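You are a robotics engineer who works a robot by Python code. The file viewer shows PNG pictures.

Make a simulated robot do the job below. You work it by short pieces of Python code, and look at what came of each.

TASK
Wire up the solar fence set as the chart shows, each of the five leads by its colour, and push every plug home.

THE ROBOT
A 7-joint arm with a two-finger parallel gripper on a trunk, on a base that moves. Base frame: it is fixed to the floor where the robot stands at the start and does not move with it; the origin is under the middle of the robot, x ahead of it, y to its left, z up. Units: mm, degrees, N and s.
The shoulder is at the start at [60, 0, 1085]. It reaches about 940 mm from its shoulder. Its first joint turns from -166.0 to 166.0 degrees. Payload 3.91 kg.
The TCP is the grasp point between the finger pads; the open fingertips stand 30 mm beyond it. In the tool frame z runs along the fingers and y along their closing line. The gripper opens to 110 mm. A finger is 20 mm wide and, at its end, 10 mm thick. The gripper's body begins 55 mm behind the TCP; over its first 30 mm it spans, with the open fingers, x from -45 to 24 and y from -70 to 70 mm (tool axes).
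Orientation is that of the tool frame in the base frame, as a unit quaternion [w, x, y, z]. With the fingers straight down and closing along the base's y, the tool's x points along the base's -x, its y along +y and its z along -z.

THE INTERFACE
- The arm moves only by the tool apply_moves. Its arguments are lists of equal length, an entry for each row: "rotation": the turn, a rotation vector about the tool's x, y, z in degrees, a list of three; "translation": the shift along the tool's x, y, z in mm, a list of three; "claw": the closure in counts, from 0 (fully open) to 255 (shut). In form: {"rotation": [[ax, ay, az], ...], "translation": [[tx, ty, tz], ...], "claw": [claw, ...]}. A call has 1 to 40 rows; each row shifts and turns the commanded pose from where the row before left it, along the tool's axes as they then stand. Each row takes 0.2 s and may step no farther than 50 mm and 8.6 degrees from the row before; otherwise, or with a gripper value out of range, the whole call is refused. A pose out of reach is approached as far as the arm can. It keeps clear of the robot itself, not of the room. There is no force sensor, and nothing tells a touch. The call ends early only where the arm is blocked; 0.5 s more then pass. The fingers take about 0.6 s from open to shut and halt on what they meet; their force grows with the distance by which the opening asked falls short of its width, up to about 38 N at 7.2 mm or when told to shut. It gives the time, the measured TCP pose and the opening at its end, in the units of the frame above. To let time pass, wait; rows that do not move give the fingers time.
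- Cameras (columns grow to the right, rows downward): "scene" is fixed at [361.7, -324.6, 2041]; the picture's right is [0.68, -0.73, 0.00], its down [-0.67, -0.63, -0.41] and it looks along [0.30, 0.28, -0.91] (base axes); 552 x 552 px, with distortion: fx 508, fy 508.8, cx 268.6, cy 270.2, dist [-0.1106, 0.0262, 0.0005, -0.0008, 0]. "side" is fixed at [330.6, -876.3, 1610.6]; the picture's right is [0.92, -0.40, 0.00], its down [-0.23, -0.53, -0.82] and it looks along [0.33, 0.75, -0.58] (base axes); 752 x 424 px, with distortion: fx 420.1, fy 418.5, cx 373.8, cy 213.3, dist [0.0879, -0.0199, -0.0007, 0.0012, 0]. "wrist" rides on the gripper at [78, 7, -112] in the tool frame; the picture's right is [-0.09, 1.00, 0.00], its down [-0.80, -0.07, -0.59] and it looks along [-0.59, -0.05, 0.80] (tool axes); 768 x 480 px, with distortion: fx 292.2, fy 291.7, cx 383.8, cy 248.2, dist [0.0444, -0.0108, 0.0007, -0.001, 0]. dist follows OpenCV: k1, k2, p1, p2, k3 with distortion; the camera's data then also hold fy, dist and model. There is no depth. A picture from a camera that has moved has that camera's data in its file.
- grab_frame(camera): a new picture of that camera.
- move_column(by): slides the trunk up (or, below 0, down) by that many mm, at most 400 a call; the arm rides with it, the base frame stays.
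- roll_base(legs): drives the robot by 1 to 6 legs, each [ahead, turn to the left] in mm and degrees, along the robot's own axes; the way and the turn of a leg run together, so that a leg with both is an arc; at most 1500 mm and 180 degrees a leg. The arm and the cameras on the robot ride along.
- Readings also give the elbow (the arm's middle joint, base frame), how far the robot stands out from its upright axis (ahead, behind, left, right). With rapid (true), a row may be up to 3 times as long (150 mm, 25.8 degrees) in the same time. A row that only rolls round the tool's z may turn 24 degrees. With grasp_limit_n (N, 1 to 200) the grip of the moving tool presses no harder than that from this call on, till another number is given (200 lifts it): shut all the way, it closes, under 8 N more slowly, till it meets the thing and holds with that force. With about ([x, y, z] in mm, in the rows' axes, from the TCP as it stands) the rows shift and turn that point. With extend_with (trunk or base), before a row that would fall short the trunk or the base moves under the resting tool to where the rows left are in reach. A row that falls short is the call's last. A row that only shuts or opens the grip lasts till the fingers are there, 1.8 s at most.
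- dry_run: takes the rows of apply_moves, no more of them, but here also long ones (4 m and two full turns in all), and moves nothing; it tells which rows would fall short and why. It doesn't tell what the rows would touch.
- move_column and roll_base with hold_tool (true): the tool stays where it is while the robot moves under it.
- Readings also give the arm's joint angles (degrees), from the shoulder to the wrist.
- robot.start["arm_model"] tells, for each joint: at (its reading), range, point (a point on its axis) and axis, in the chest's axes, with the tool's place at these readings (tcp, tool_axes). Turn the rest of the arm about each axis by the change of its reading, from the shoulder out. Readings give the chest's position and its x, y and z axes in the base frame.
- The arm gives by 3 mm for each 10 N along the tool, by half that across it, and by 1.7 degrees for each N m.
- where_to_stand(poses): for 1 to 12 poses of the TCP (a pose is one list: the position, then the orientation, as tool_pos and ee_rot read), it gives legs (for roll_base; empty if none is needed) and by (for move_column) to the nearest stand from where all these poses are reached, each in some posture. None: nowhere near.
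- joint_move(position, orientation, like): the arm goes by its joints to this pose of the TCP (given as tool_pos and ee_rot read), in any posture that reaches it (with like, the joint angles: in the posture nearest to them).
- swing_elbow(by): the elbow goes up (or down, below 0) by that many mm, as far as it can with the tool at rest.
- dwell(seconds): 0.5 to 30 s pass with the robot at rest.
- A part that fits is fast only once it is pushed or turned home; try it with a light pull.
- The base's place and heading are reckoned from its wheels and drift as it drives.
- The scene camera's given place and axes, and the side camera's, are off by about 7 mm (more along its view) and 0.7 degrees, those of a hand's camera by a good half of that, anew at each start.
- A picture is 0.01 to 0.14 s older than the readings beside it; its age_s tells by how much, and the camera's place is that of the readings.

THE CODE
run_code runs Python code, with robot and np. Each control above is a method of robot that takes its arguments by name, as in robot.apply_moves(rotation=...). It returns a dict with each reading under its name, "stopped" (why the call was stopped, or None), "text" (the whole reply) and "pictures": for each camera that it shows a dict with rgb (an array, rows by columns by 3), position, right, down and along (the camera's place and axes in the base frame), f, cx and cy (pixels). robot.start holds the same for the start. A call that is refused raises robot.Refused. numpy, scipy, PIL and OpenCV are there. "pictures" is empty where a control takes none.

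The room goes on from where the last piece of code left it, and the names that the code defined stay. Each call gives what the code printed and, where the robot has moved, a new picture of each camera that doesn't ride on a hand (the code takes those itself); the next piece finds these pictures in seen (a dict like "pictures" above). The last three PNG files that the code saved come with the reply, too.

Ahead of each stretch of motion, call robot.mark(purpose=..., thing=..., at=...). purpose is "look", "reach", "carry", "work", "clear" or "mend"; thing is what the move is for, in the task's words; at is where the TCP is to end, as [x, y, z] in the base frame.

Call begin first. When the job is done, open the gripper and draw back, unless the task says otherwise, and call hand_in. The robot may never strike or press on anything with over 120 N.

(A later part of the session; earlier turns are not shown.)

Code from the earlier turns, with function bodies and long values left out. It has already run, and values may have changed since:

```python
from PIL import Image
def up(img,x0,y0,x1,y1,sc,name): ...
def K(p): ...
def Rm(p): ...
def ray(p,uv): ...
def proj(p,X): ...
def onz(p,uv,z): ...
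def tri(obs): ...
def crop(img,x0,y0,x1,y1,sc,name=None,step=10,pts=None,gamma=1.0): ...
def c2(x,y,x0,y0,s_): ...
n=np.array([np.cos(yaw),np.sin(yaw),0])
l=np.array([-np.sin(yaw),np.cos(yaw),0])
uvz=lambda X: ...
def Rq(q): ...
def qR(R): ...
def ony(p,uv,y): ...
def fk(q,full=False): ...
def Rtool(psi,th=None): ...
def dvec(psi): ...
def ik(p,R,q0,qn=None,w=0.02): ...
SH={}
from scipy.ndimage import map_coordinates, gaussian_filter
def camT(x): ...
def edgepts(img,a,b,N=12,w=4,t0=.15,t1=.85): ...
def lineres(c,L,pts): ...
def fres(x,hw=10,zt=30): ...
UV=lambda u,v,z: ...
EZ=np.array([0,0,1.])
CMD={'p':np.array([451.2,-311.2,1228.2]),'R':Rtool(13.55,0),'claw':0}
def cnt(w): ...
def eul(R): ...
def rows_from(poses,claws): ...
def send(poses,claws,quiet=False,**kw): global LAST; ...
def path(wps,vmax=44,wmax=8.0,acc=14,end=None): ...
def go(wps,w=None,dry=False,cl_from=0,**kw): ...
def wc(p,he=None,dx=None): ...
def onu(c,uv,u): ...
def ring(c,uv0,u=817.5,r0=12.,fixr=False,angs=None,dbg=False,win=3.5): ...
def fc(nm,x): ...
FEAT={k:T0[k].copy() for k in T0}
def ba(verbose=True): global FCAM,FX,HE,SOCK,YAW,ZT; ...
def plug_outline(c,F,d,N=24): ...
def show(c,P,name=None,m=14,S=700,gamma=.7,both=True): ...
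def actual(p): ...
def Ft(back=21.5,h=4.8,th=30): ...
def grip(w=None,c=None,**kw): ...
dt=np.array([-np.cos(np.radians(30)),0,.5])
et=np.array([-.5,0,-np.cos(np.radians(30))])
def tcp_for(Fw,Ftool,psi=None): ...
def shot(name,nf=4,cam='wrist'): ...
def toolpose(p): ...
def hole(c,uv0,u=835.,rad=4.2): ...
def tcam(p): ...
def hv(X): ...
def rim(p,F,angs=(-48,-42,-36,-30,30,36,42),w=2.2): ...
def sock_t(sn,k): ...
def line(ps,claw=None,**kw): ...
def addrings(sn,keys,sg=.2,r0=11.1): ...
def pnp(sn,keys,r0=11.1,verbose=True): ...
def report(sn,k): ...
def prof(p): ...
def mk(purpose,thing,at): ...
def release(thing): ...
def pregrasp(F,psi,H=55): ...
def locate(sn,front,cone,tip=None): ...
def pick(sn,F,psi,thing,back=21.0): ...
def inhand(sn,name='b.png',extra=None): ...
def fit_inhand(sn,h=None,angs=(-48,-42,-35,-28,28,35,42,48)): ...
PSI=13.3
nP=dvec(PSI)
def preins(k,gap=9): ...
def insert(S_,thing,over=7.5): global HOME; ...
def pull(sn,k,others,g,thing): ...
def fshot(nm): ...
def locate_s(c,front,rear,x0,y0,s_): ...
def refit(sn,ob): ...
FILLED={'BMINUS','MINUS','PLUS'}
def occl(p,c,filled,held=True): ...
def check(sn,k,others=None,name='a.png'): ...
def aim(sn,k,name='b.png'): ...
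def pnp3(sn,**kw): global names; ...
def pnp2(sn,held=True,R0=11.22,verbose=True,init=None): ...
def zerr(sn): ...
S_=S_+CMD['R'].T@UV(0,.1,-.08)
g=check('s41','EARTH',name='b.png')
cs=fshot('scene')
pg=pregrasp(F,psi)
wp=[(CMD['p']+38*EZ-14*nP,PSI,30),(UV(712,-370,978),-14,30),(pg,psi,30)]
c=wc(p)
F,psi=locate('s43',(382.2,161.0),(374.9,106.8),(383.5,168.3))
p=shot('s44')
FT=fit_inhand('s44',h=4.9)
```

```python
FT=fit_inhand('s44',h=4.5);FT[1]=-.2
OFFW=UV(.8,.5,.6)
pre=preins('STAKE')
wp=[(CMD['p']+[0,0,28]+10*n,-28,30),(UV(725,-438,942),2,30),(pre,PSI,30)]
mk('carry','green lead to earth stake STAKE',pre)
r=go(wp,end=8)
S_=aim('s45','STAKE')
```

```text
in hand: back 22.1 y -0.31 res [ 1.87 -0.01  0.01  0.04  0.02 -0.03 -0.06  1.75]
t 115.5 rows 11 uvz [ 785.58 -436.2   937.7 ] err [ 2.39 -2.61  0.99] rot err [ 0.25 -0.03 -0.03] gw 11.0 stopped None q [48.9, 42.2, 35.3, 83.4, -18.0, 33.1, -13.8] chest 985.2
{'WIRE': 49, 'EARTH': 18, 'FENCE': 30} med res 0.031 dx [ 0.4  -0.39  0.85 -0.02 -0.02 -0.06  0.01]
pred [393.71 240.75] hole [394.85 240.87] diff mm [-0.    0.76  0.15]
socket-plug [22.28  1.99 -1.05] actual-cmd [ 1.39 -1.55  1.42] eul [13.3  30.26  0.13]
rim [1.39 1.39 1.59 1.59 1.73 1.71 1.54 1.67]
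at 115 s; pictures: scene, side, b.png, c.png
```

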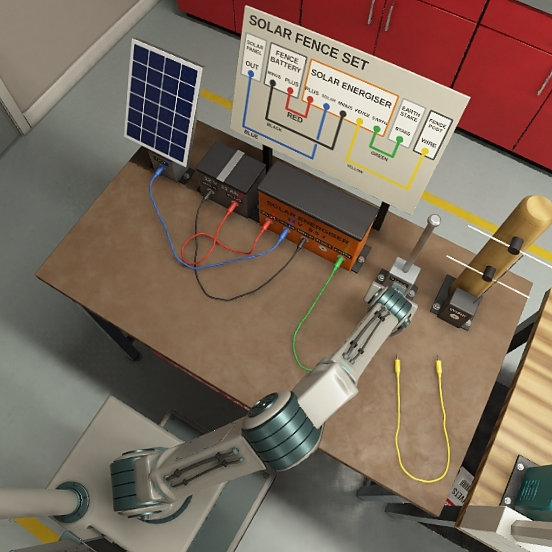

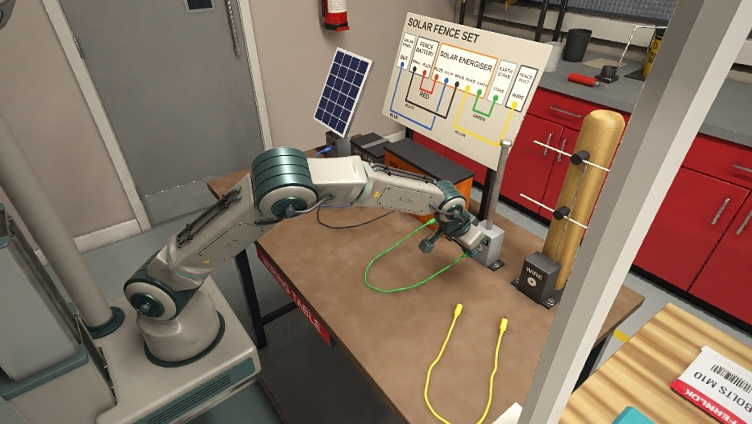

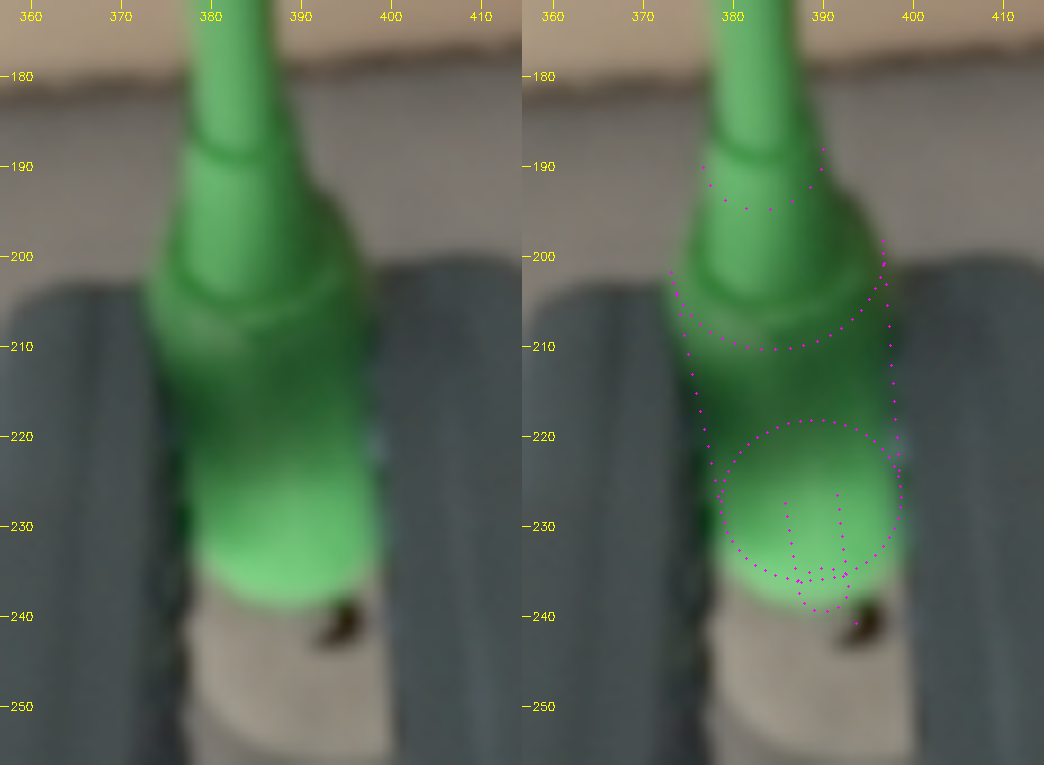

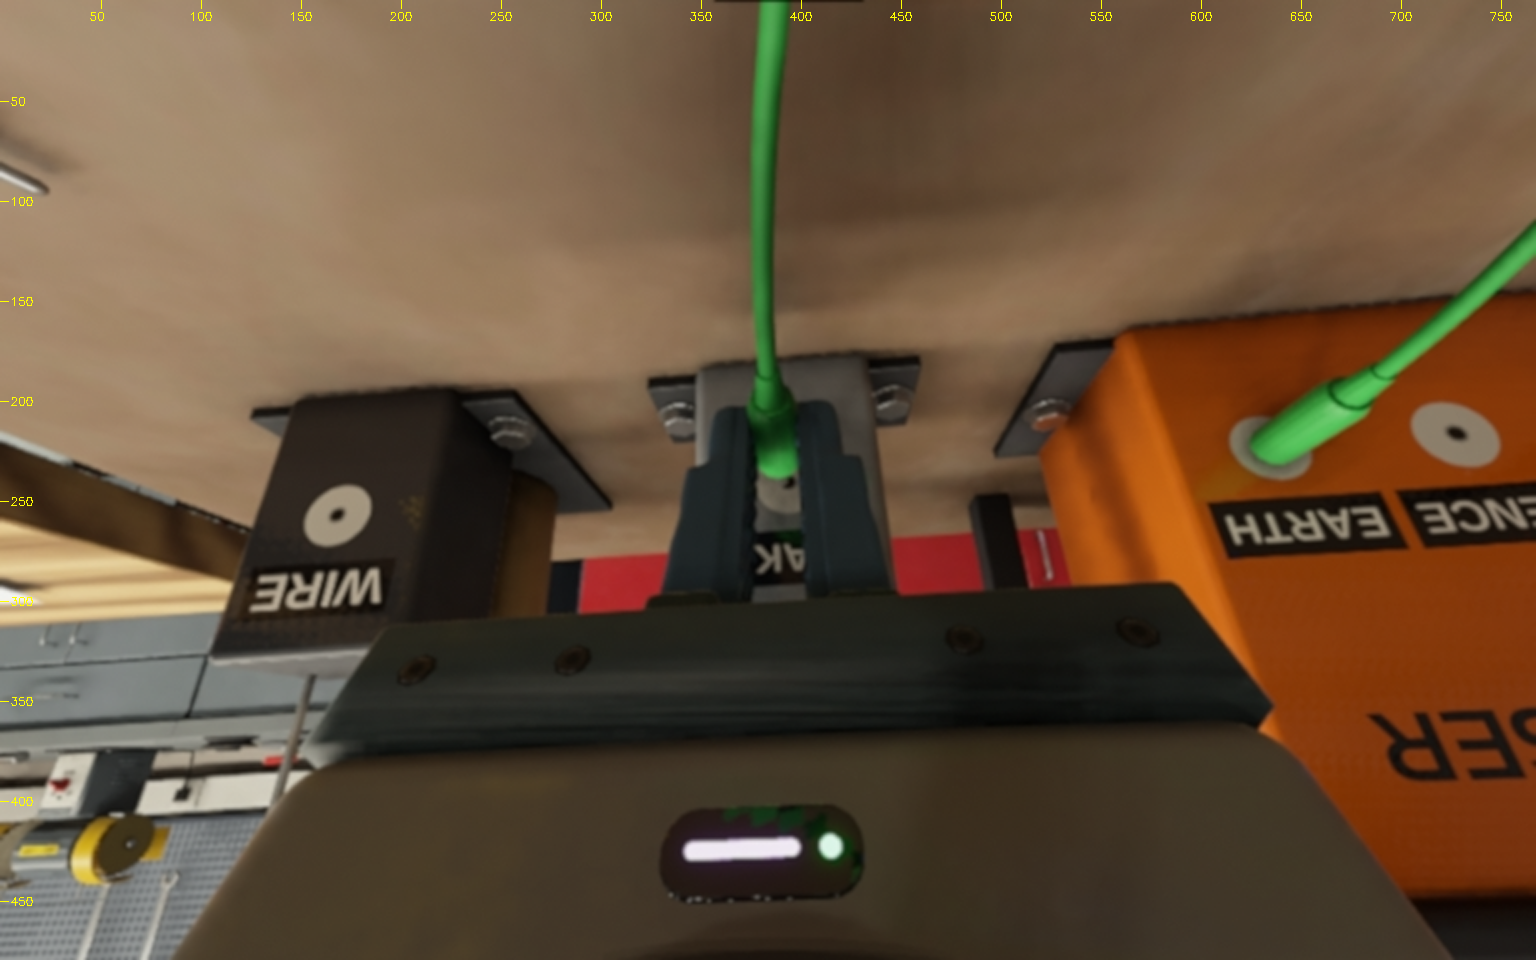

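```python
import time
time.sleep(1.5)
p=shot('s46');pnp2('s46');S_=report('s46','STAKE')
def rows_(sn):
    """image rows of the dark seams at the cone's two ends, along the plug's top line"""
    p=SH[sn];g=p['rgb'].astype(float).mean(2);ys=np.arange(183,216,.1);xs=383.4+(ys-192)*(388.7-383.4)/(237-192)
    pr=np.mean([map_coordinates(g,[ys,xs+e],order=3) for e in(-1,0,1)],0);d2=gaussian_filter(pr,9,order=2)
    a=ys<199;return ys[a][d2[a][15:-5].argmax()+15],ys[~a][d2[~a][10:-15].argmax()+10]
def pose_fit(sn,piv=None):
    p=SH[sn];c=tcam(p);r1,r2=rows_(sn)
    F=FT.copy()
    for it in range(3):
        o=rim(p,F,(-35,-28,-20,20,28,35));F=F+np.median(o)/.82*.9*et
    return r1,r2,proj(c,F+6*et)[1]
for k in('s5','s13','s14','s28','s30','s39','s41','s44','s45','s46'): print(k,np.round(pose_fit(k),2))
Image.fromarray(np.hstack([crop(SH[k]['rgb'],368,180,408,260,10,gamma=.7,step=5) for k in('s44','s45','s46')])).save('a.png')
```

```text
{'WIRE': 49, 'EARTH': 18, 'FENCE': 30} med res 0.032 dx [ 0.4  -0.38  0.85 -0.02 -0.02 -0.06  0.02]
socket-plug [22.28  1.98 -1.05] actual-cmd [ 1.38 -1.54  1.42] eul [13.29 30.26  0.13]
s5 [196.6  211.   237.75]
s13 [193.6  208.5  235.97]
s14 [193.   207.3  235.71]
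s28 [193.  208.4 236.4]
s30 [192.6  211.3  236.69]
s39 [191.9  208.9  236.91]
s41 [193.3  211.6  237.27]
s44 [189.5  206.5  236.03]
s45 [189.   204.8  238.99]
s46 [189.1  204.8  238.97]
at 115 s; pictures: a.png
```

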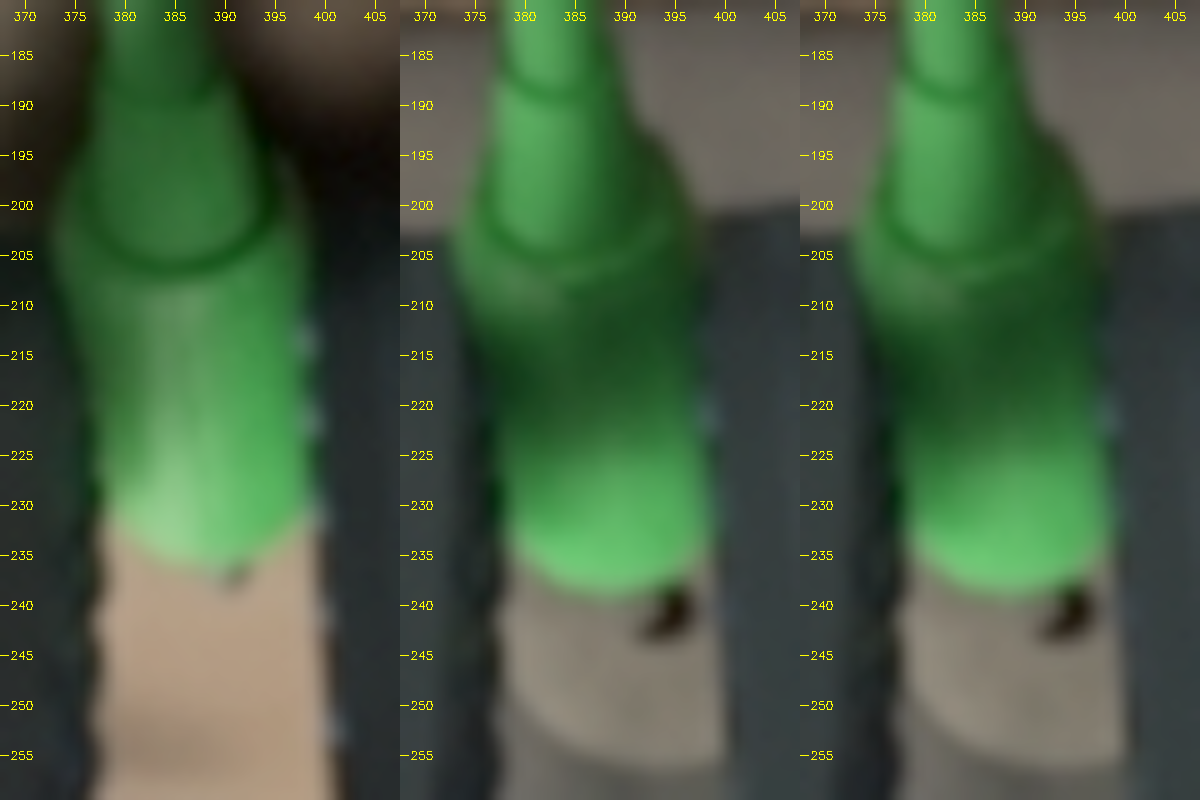

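```python
def set_axis(th):
    global dt,et
    a=np.radians(th);dt=np.array([-np.cos(a),0,np.sin(a)]);et=np.array([-np.sin(a),0,-np.cos(a)])
FT=Ft(21.9,6.75)+[0,-.15,0]
set_axis(23.5)
print(rim(SH['s46'],FT,(-42,-35,-28,-20,20,28,35,42)))
c=tcam(SH['s46']);print('cone row',proj(c,FT-39*dt+3.2*et),'tip',proj(c,FT+12.5*dt),proj(c,FT+12.8*dt+1.7*et))
inhand('s46','a.png')
```

```text
[-0.03  0.04  0.04 -0.08  0.19  0.35  0.28  0.15]
cone row [383.44 190.52] tip [390.25 241.06] [390.4 243.6]
at 115 s; pictures: a.png
```

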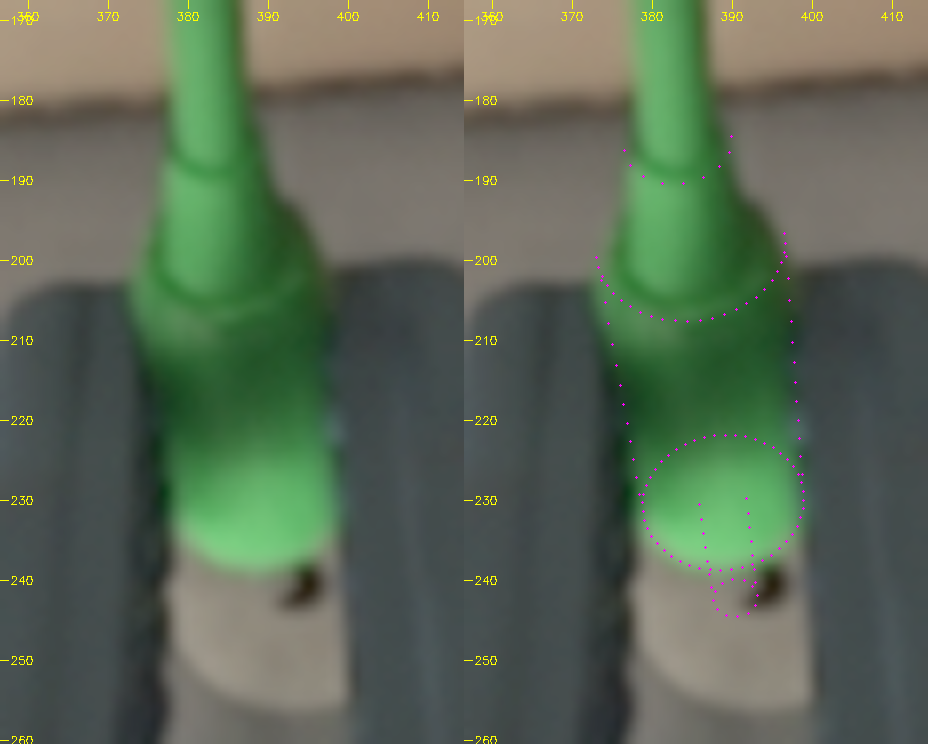

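```python
FT=FT+[0,.1,0]+.1*et
t,R=actual(SH['s46']);off=t-CMD['p']
tgt=FEAT['STAKE']-19.5*nP-Rtool(PSI,23.5)@FT-off
print(uvz(tgt),uvz(CMD['p']))
mk('carry','green lead to earth stake STAKE',tgt)
r=go([(tgt,PSI,23.5)],acc=12,end=8)
S_=aim('s47','STAKE');print(rows_('s47'))
```

```text
[ 789.23 -431.73  936.58] [ 783.2  -433.59  936.71]
t 116.6 rows 4 uvz [ 791.43 -432.88  935.6 ] err [ 2.19 -1.15 -0.98] rot err [-0.2  -0.07  0.04] gw 10.9 stopped None q [44.3, 44.2, 32.6, 76.6, -19.2, 43.0, -12.2] chest 985.2
{'WIRE': 36, 'EARTH': 20, 'FENCE': 38} med res 0.036 dx [ 0.33 -0.09  0.46 -0.   -0.03 -0.    0.01]
pred [389.91 247.92] hole [389.94 247.85] diff mm [ 0.    0.02 -0.05]
socket-plug [18.91 -0.79  1.17] actual-cmd [ 1.98 -0.63  0.25] eul [13.32 23.48 -0.3 ]
rim [0.63 0.63 0.59 0.43 0.43 0.37 0.32 1.67]
(np.float64(188.1999999999997), np.float64(204.2999999999988))
at 117 s; pictures: scene, side, b.png, c.png
```

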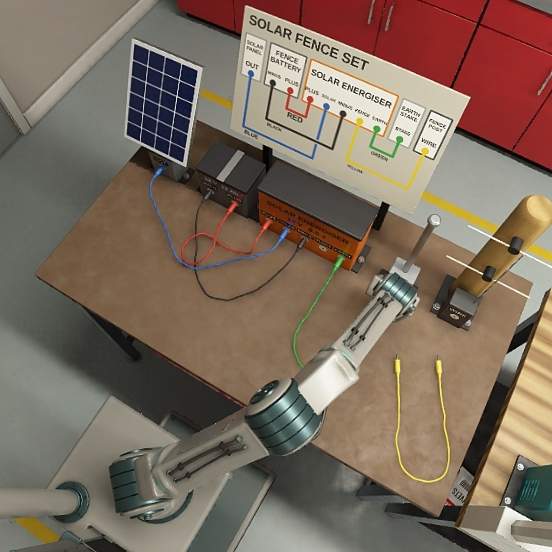

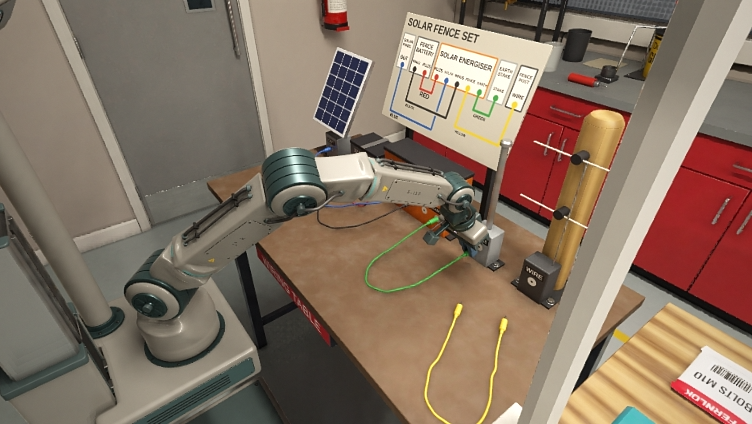

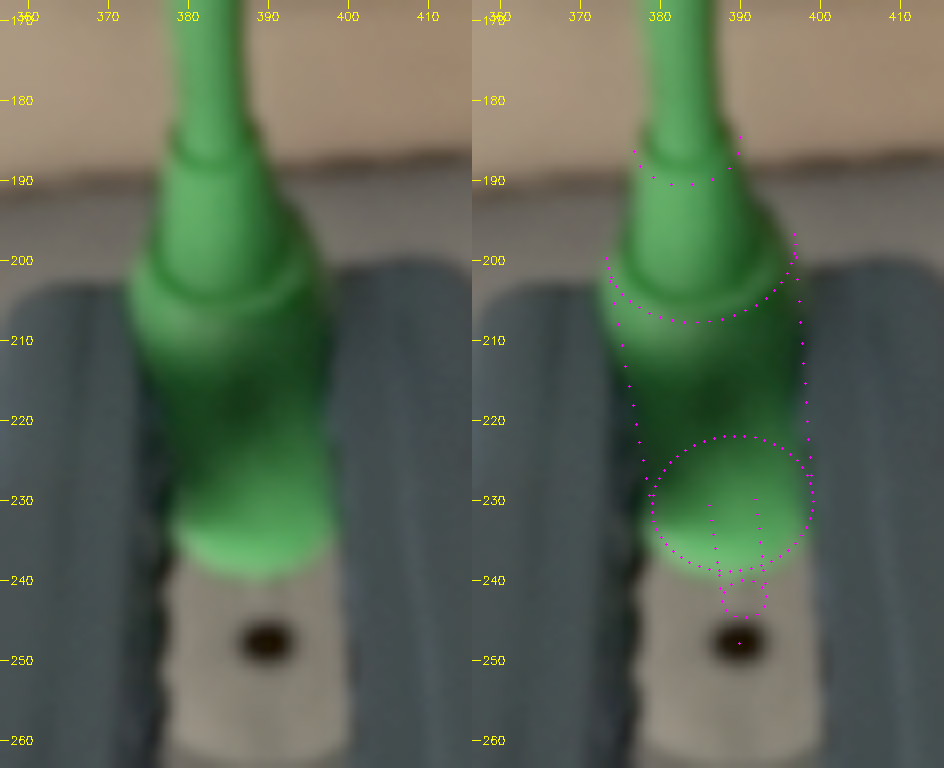

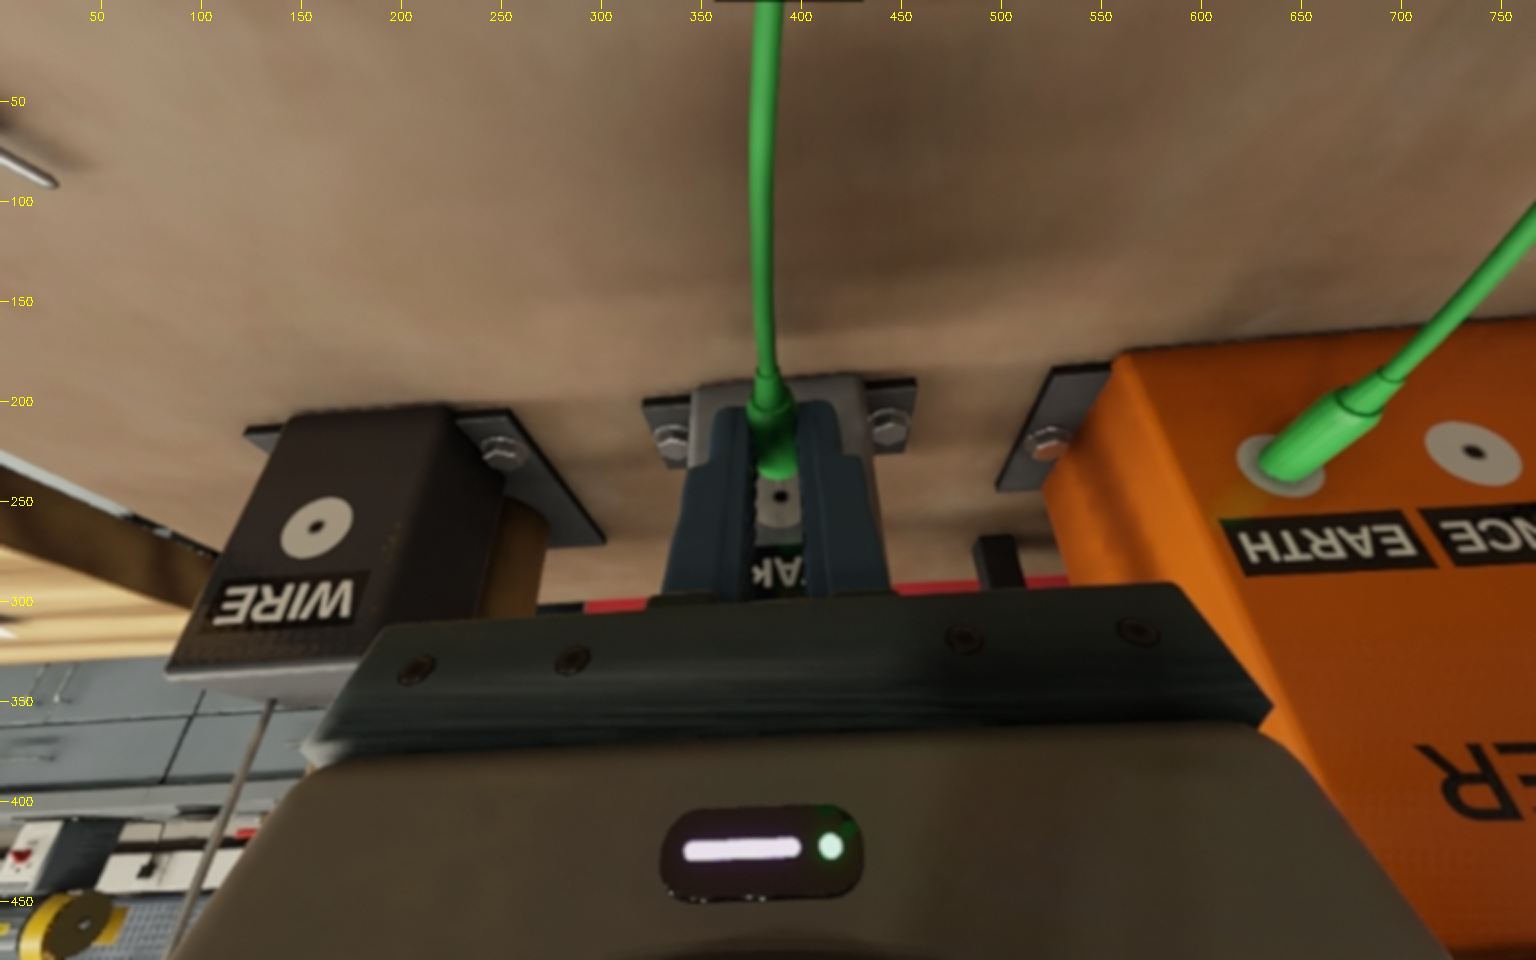

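```python
FT0=FT.copy();FT=FT+1.15*et+[0,-.1,0]
D=CMD['R']@(S_-FT);HOME=CMD['p']+D;print(uvz(D))
mk('work','green plug in earth stake STAKE, push home',HOME)
r=line([HOME-nP*x for x in (14.5,11,7.5)])
FT=FT0+.8*et+[0,-.1,0]
g=check('s48','STAKE');print(rows_('s48'))
```

```text
[18.91 -0.78  0.02]
t 117.4 rows 3 uvz [ 800.4  -432.78  936.1 ] err [-0.24 -0.31 -0.5 ] rot err [-0.16  0.29  0.03] gw 11.1 stopped None q [43.2, 45.7, 32.2, 73.8, -19.4, 44.3, -12.2] chest 985.2
{'WIRE': 39, 'EARTH': 18, 'FENCE': 28} med res 0.028 dx [-0.12 -0.34 -0.03 -0.06 -0.03 -0.02  0.01]
socket-plug [9.61 0.12 1.12] actual-cmd [-0.07 -0.8  -0.43] eul [13.37 23.35 -0.24]
rim [0.25 0.21 0.08 0.25 0.13 0.09 0.19]
(np.float64(187.69999999999973), np.float64(204.69999999999877))
at 117 s; pictures: scene, side, a.png
```

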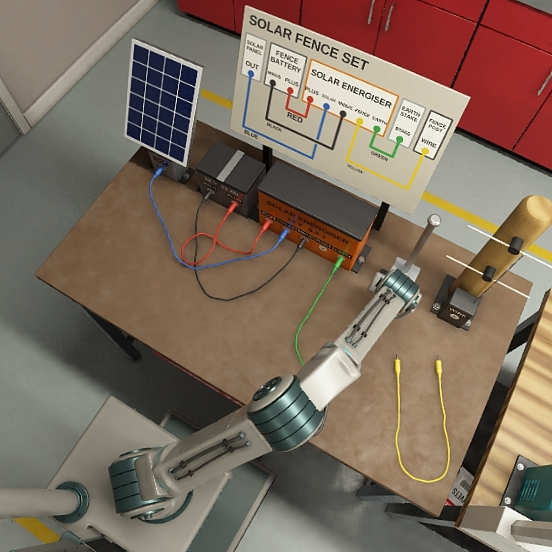

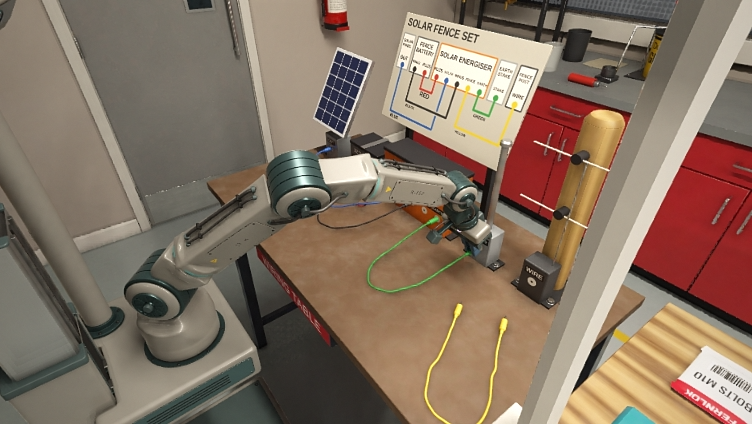

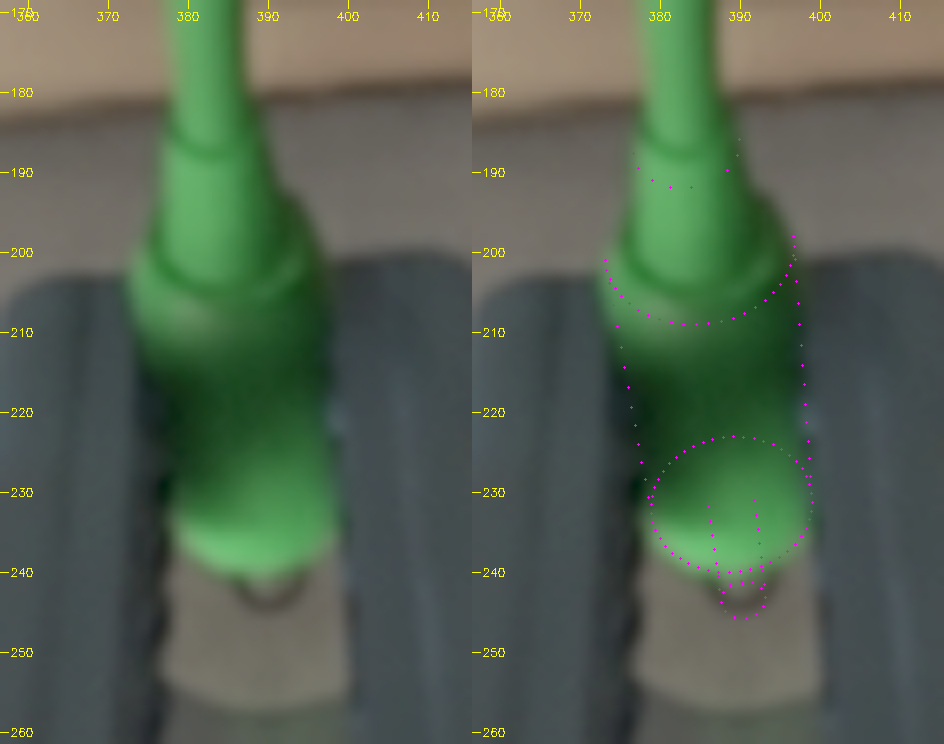

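```python
HOME=HOME+1.2*EZ
r=line([HOME-nP*x for x in (4,0,-4,-7.5)])
g=check('s49','STAKE');print(rows_('s49'))
```

```text
t 118.5 rows 4 uvz [ 812.29 -433.8   935.3 ] err [-3.35 -1.26 -2.5 ] rot err [-0.14  1.35  0.01] gw 11.4 stopped None q [41.3, 47.8, 31.6, 69.3, -19.7, 47.5, -12.2] chest 984.7
{'STAKE': 8, 'WIRE': 60, 'EARTH': 20, 'FENCE': 3} med res 0.059 dx [-2.13 -0.78  0.32  0.09 -0.04 -0.01  0.  ]
socket-plug [-1.27  0.31  0.89] actual-cmd [-3.73 -1.05 -1.02] eul [13.46 22.34 -0.1 ]
rim [ 0.02 -0.07 -0.25 -0.21 -0.25 -0.18 -0.06]
(np.float64(186.5999999999998), np.float64(204.0999999999988))
at 118 s; pictures: scene, side, a.png
```

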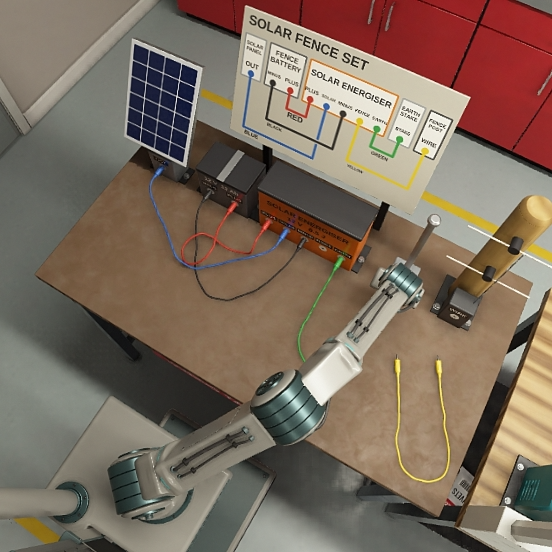

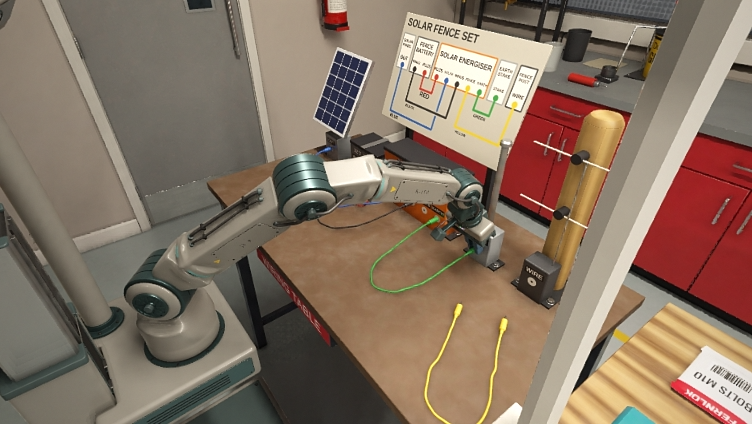

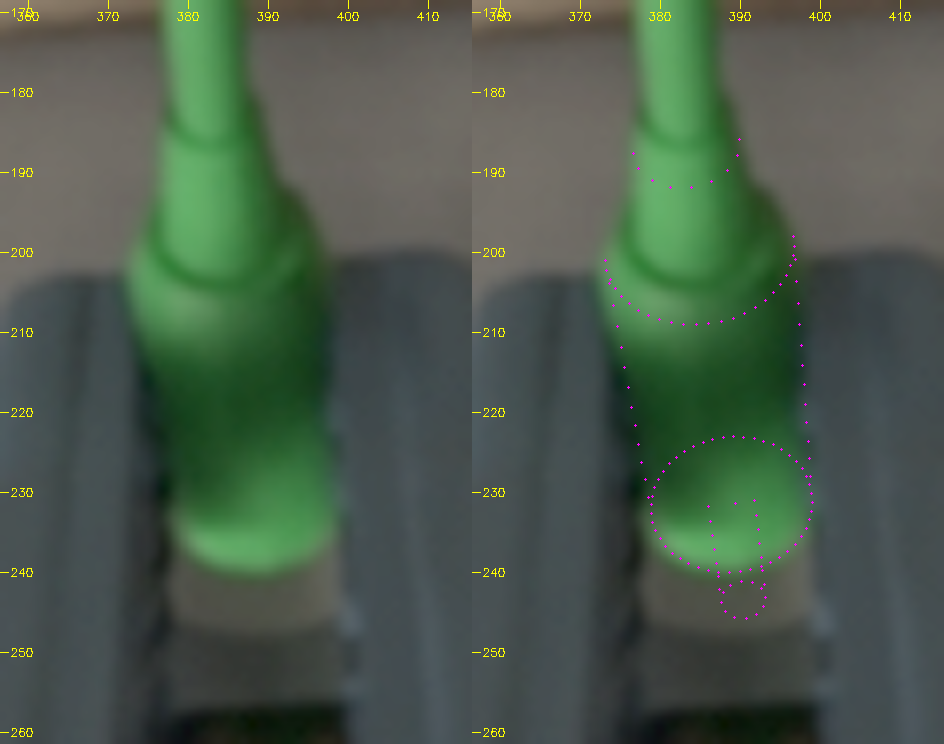

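```python
g2=pull('s50','STAKE',None,g,'green plug in earth stake STAKE');print(rows_('s50'))
cs=fshot('scene');crop(cs['rgb'],380,330,470,410,10,'c.png');
```

```text
t 119.1 rows 2 uvz [ 812.86 -434.45  935.6 ] err [ 5.44 -1.95 -2.2 ] rot err [-0.33 -0.17  0.01] gw 11.3 stopped None q [43.0, 47.2, 33.7, 71.6, -21.6, 45.2, -10.8] chest 985.1
{'STAKE': 8, 'WIRE': 60, 'EARTH': 12} med res 0.048 dx [ 1.49  0.15 -0.75  0.04 -0.01  0.08 -0.01]
socket-plug [-1.54  0.26  0.97] actual-cmd [ 4.14 -0.9  -1.67] eul [13.35 23.72 -0.32]
rim [-0.01 -0.17 -0.39 -0.24 -0.41 -0.23 -0.14]
moved out by -0.26
(np.float64(186.5999999999998), np.float64(203.69999999999882))
at 119 s; pictures: scene, side, a.png, c.png
```

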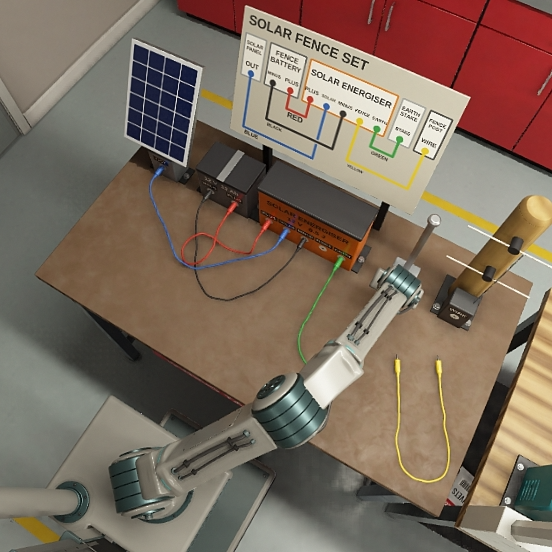

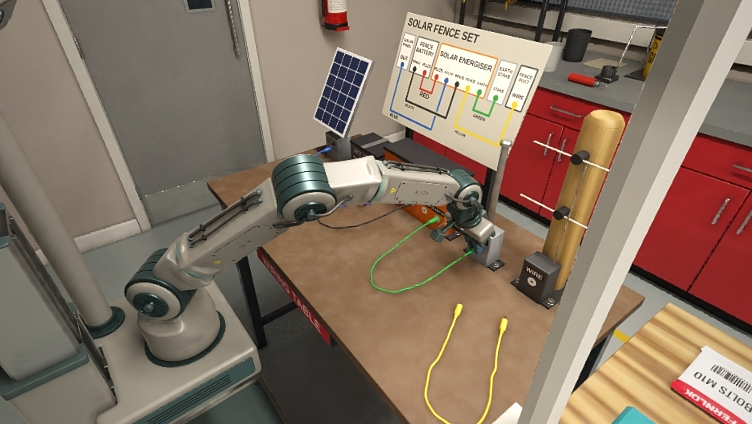

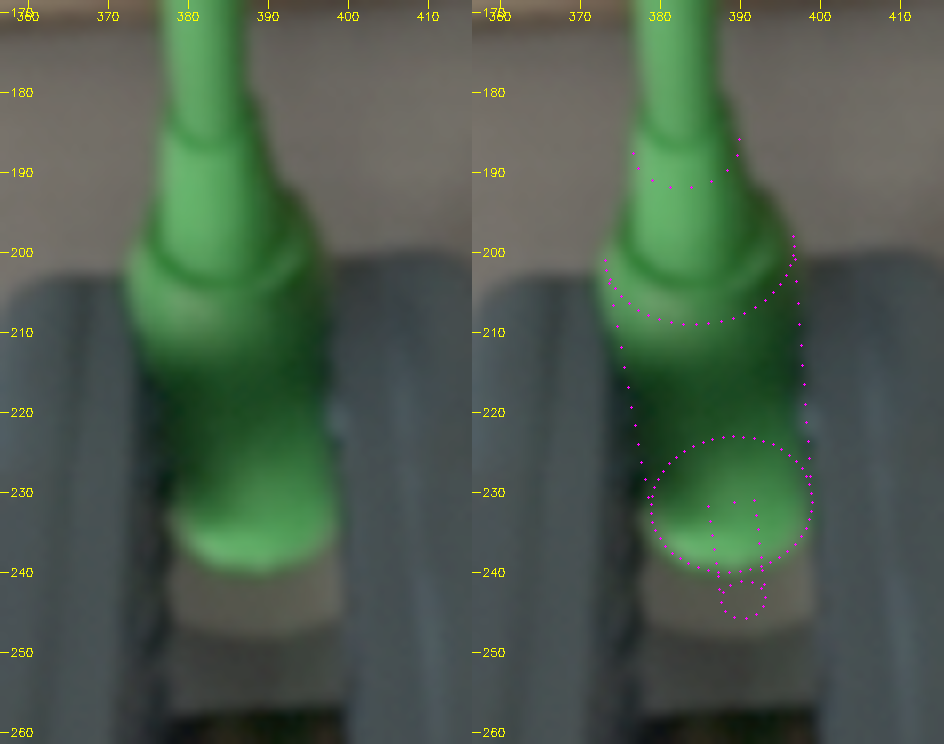

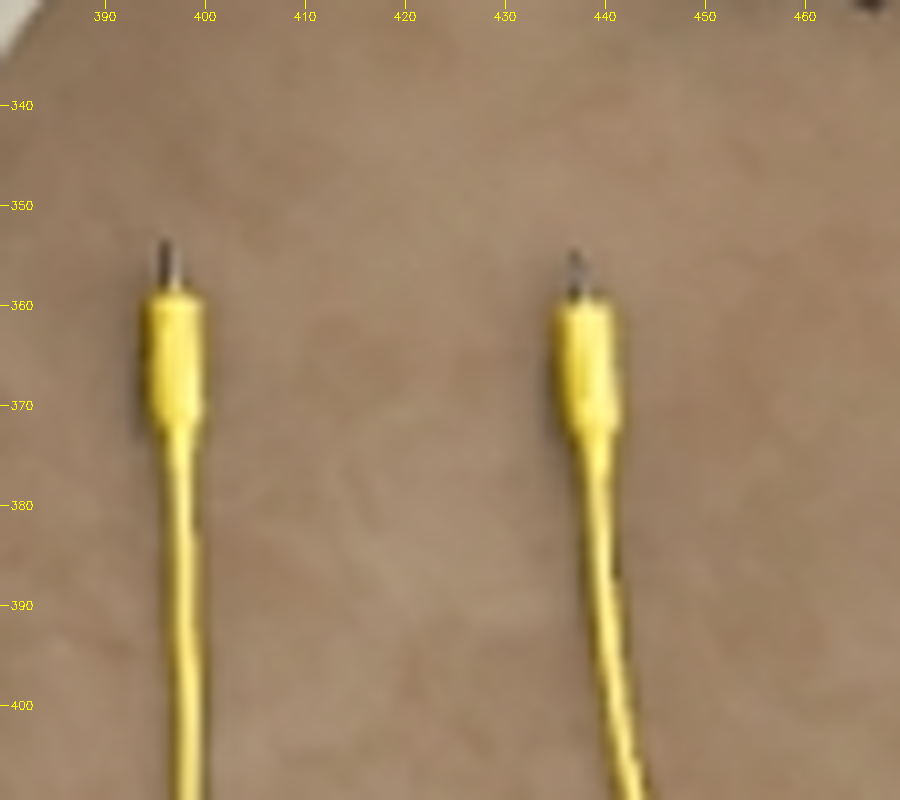

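```python
c1=wc(SH['s1'])
for nm,a,b in [('shelf corner',c2(1183,718,0,250,2.6),c2(325,305,0,0,2)),('bolt1',c2(1321,652,0,250,2.6),c2(279,436,0,0,2)),('bolt2',c2(1353,564,0,250,2.6),c2(328,509,0,0,2)),('block top corner',c2(1313,667,0,250,2.6),c2(68,441,0,0,2))]:
    X,e=tri([(FCAM['scene'],a),(c1,b)]);print(nm,uvz(X),e)
print('table right edge',uvz(onz(FCAM['scene'],(441,514),859)),uvz(onz(FCAM['scene'],(533,283),859)))
for uv in[(520,424),(565,424),(672,0),(722,0)]:
    d=ray(FCAM['side'],uv);o=FCAM['side']['position'];print(uv,[uvz(o+d*(v-o@l)/(d@l)).round() for v in(-780,-820)])
```

```text
shelf corner [ 418.91 -790.22  841.8 ] [array([ 0. , -0.4]), array([-0.4, -0.4])]
bolt1 [ 516.48 -860.99  882.58] [array([-0. , -0.3]), array([-0.3, -0.2])]
bolt2 [ 595.19 -858.21  887.26] [array([-0.1, -0.4]), array([-0.5, -0.3])]
block top corner [ 445.61 -797.03 1055.06] [array([-1.6, 13.1]), array([19.6, 16.9])]
table right edge [ 423.72 -748.87  859.  ] [1051.6  -748.55  859.  ]
(520, 424) [array([ 525., -780.,  935.]), array([ 413., -820., 1122.])]
(565, 424) [array([ 766., -780.,  666.]), array([ 587., -820.,  927.])]
(672, 0) [array([ 501., -780., 1547.]), array([ 396., -820., 1563.])]
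(722, 0) [array([ 596., -780., 1535.]), array([ 464., -820., 1555.])]
at 119 s; pictures: none, as the robot has not moved
```

```python
FILLED.add('STAKE');set_axis(30)
F,psi=locate_s(cs,(583,300),(597,465),380,330,10)
pg=pregrasp(F,psi)
wp=[(CMD['p']+36*EZ-18*nP,PSI,25),(UV(745,-530,975),26,29),(pg,psi,30)]
go(wp,dry=True)
release('green plug in earth stake STAKE')
mk('reach','yellow lead, first plug',pg)
r=go(wp,end=9)
p=shot('s51');c=wc(p);print(zerr('s51'))
show(c,plug_outline(c,F,dvec(psi)),'b.png',m=25)
crop(p['rgb'],0,0,768,480,2,'c.png',step=50);
```

```text
[ 735.23 -603.05  865.09] 41.5 39.9
9 every row is in reach
t 122.3 rows 10 uvz [ 708.93 -619.53  946.5 ] err [ 1.84 -1.59  0.23] rot err [ 0.09 -0.02  0.31] gw 32.4 stopped None q [66.9, 60.6, 50.0, 53.3, -15.2, 66.0, -64.7] chest 986.0
(np.float64(-1.51), np.float64(0.23))
at 122 s; pictures: scene, side, b.png, c.png
```

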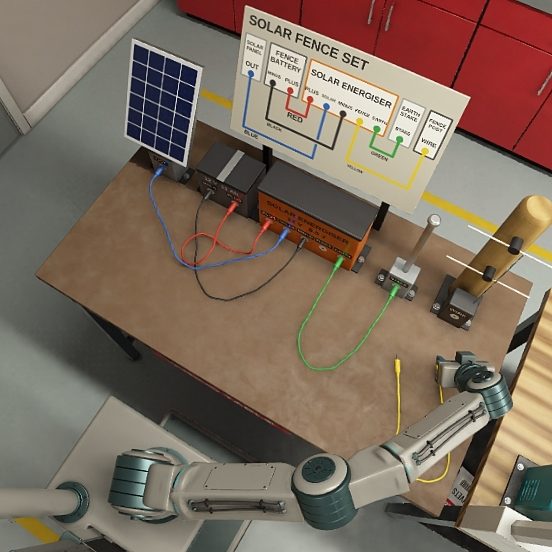

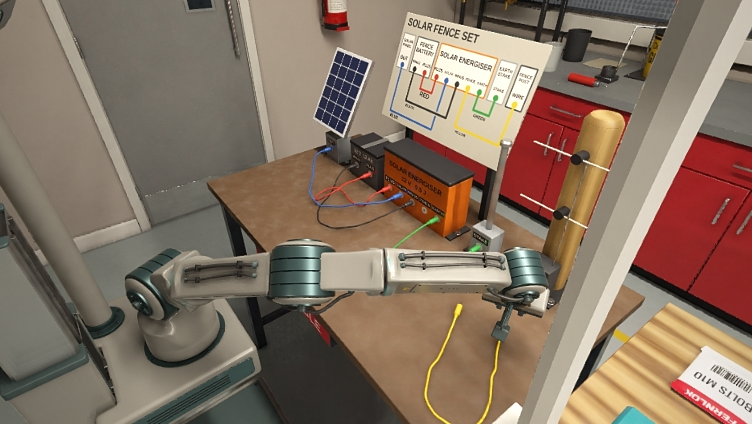

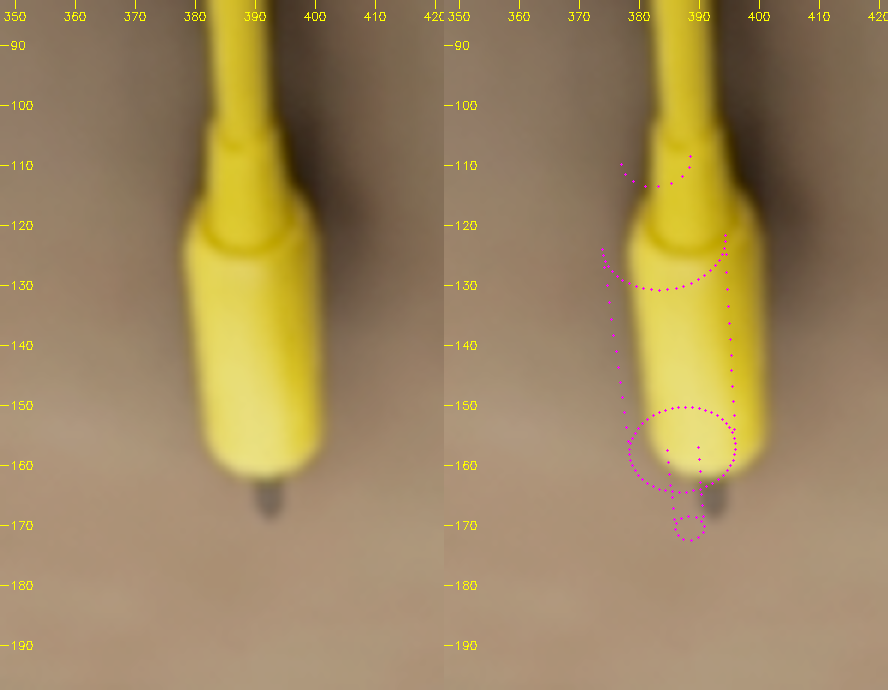

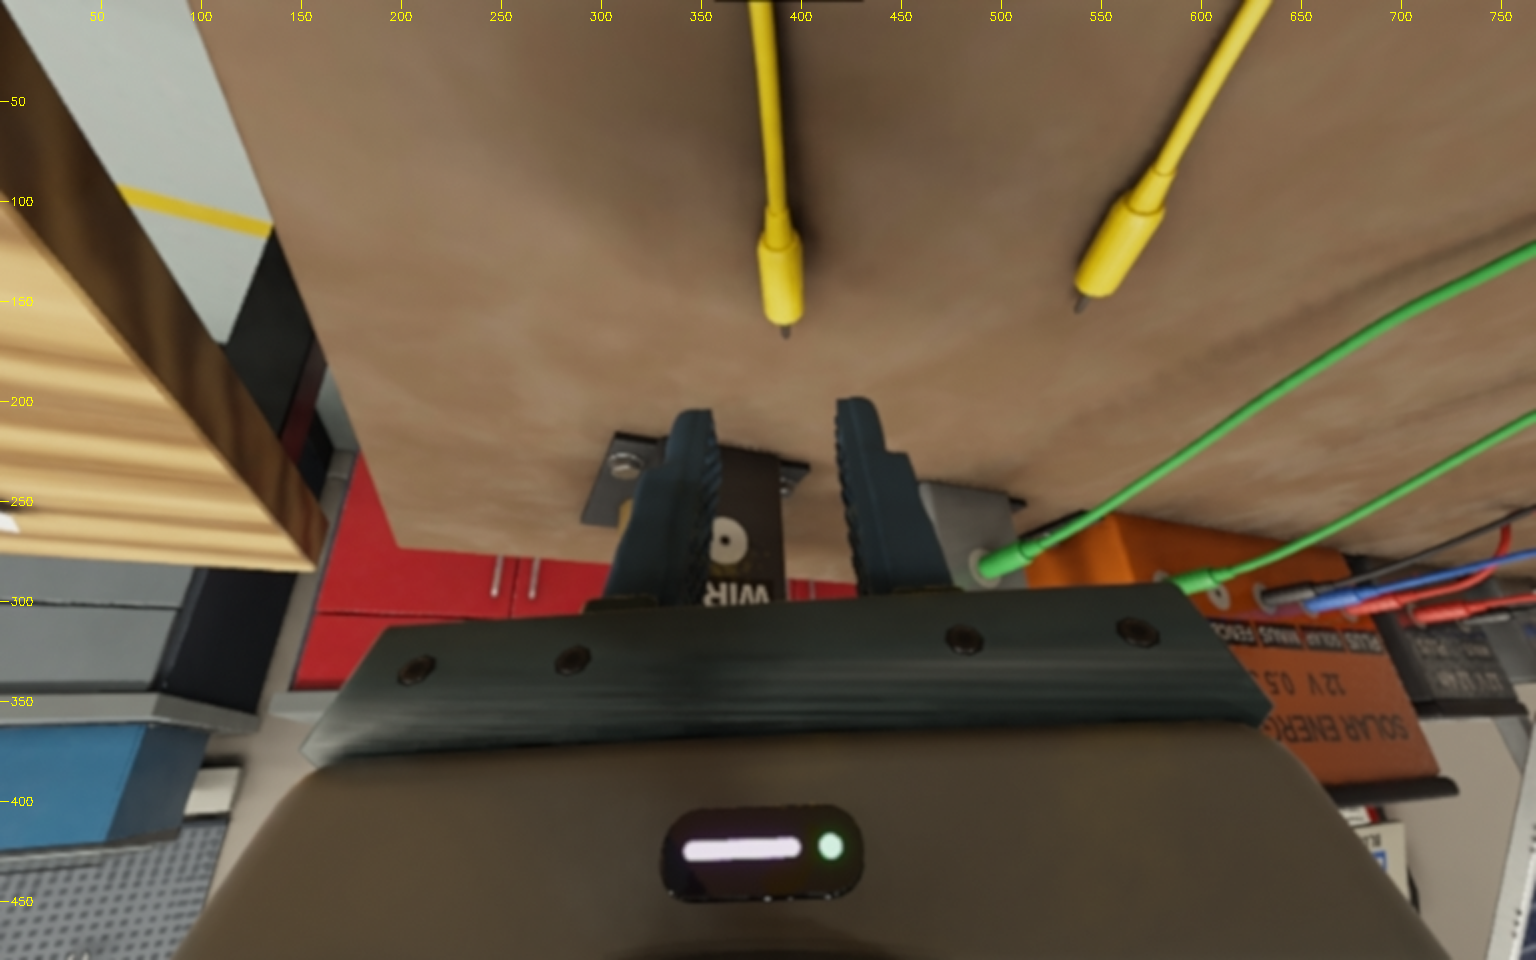

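```python
ZG=890.8
F,psi=locate('s51',(391.5,162.0),(387.2,107.5),(392.5,169.0))
r=pick('s51',F,psi,'yellow lead, first plug')
p=shot('s52');print(zerr('s52'));FT=fit_inhand('s52',h=5.2);inhand('s52');print(rows_('s52'))
```

```text
face [ 732.03 -601.73  865.09] psi 41.9 len 40.3
t 124.3 rows 8 uvz [ 708.82 -614.88  891.5 ] err [ 2.03 -1.26  0.7 ] rot err [-0.14  0.03  0.26] gw 11.1 stopped None q [68.1, 63.6, 50.1, 58.2, -17.1, 59.9, -65.5] chest 983.5
(np.float64(-0.03), np.float64(0.7))
in hand: back 20.24 y -0.15 res [ 0.01  0.01  0.04 -0.06 -0.01 -0.   -0.01  0.23]
(np.float64(188.99999999999966), np.float64(204.89999999999876))
at 124 s; pictures: scene, side, a.png, b.png
```

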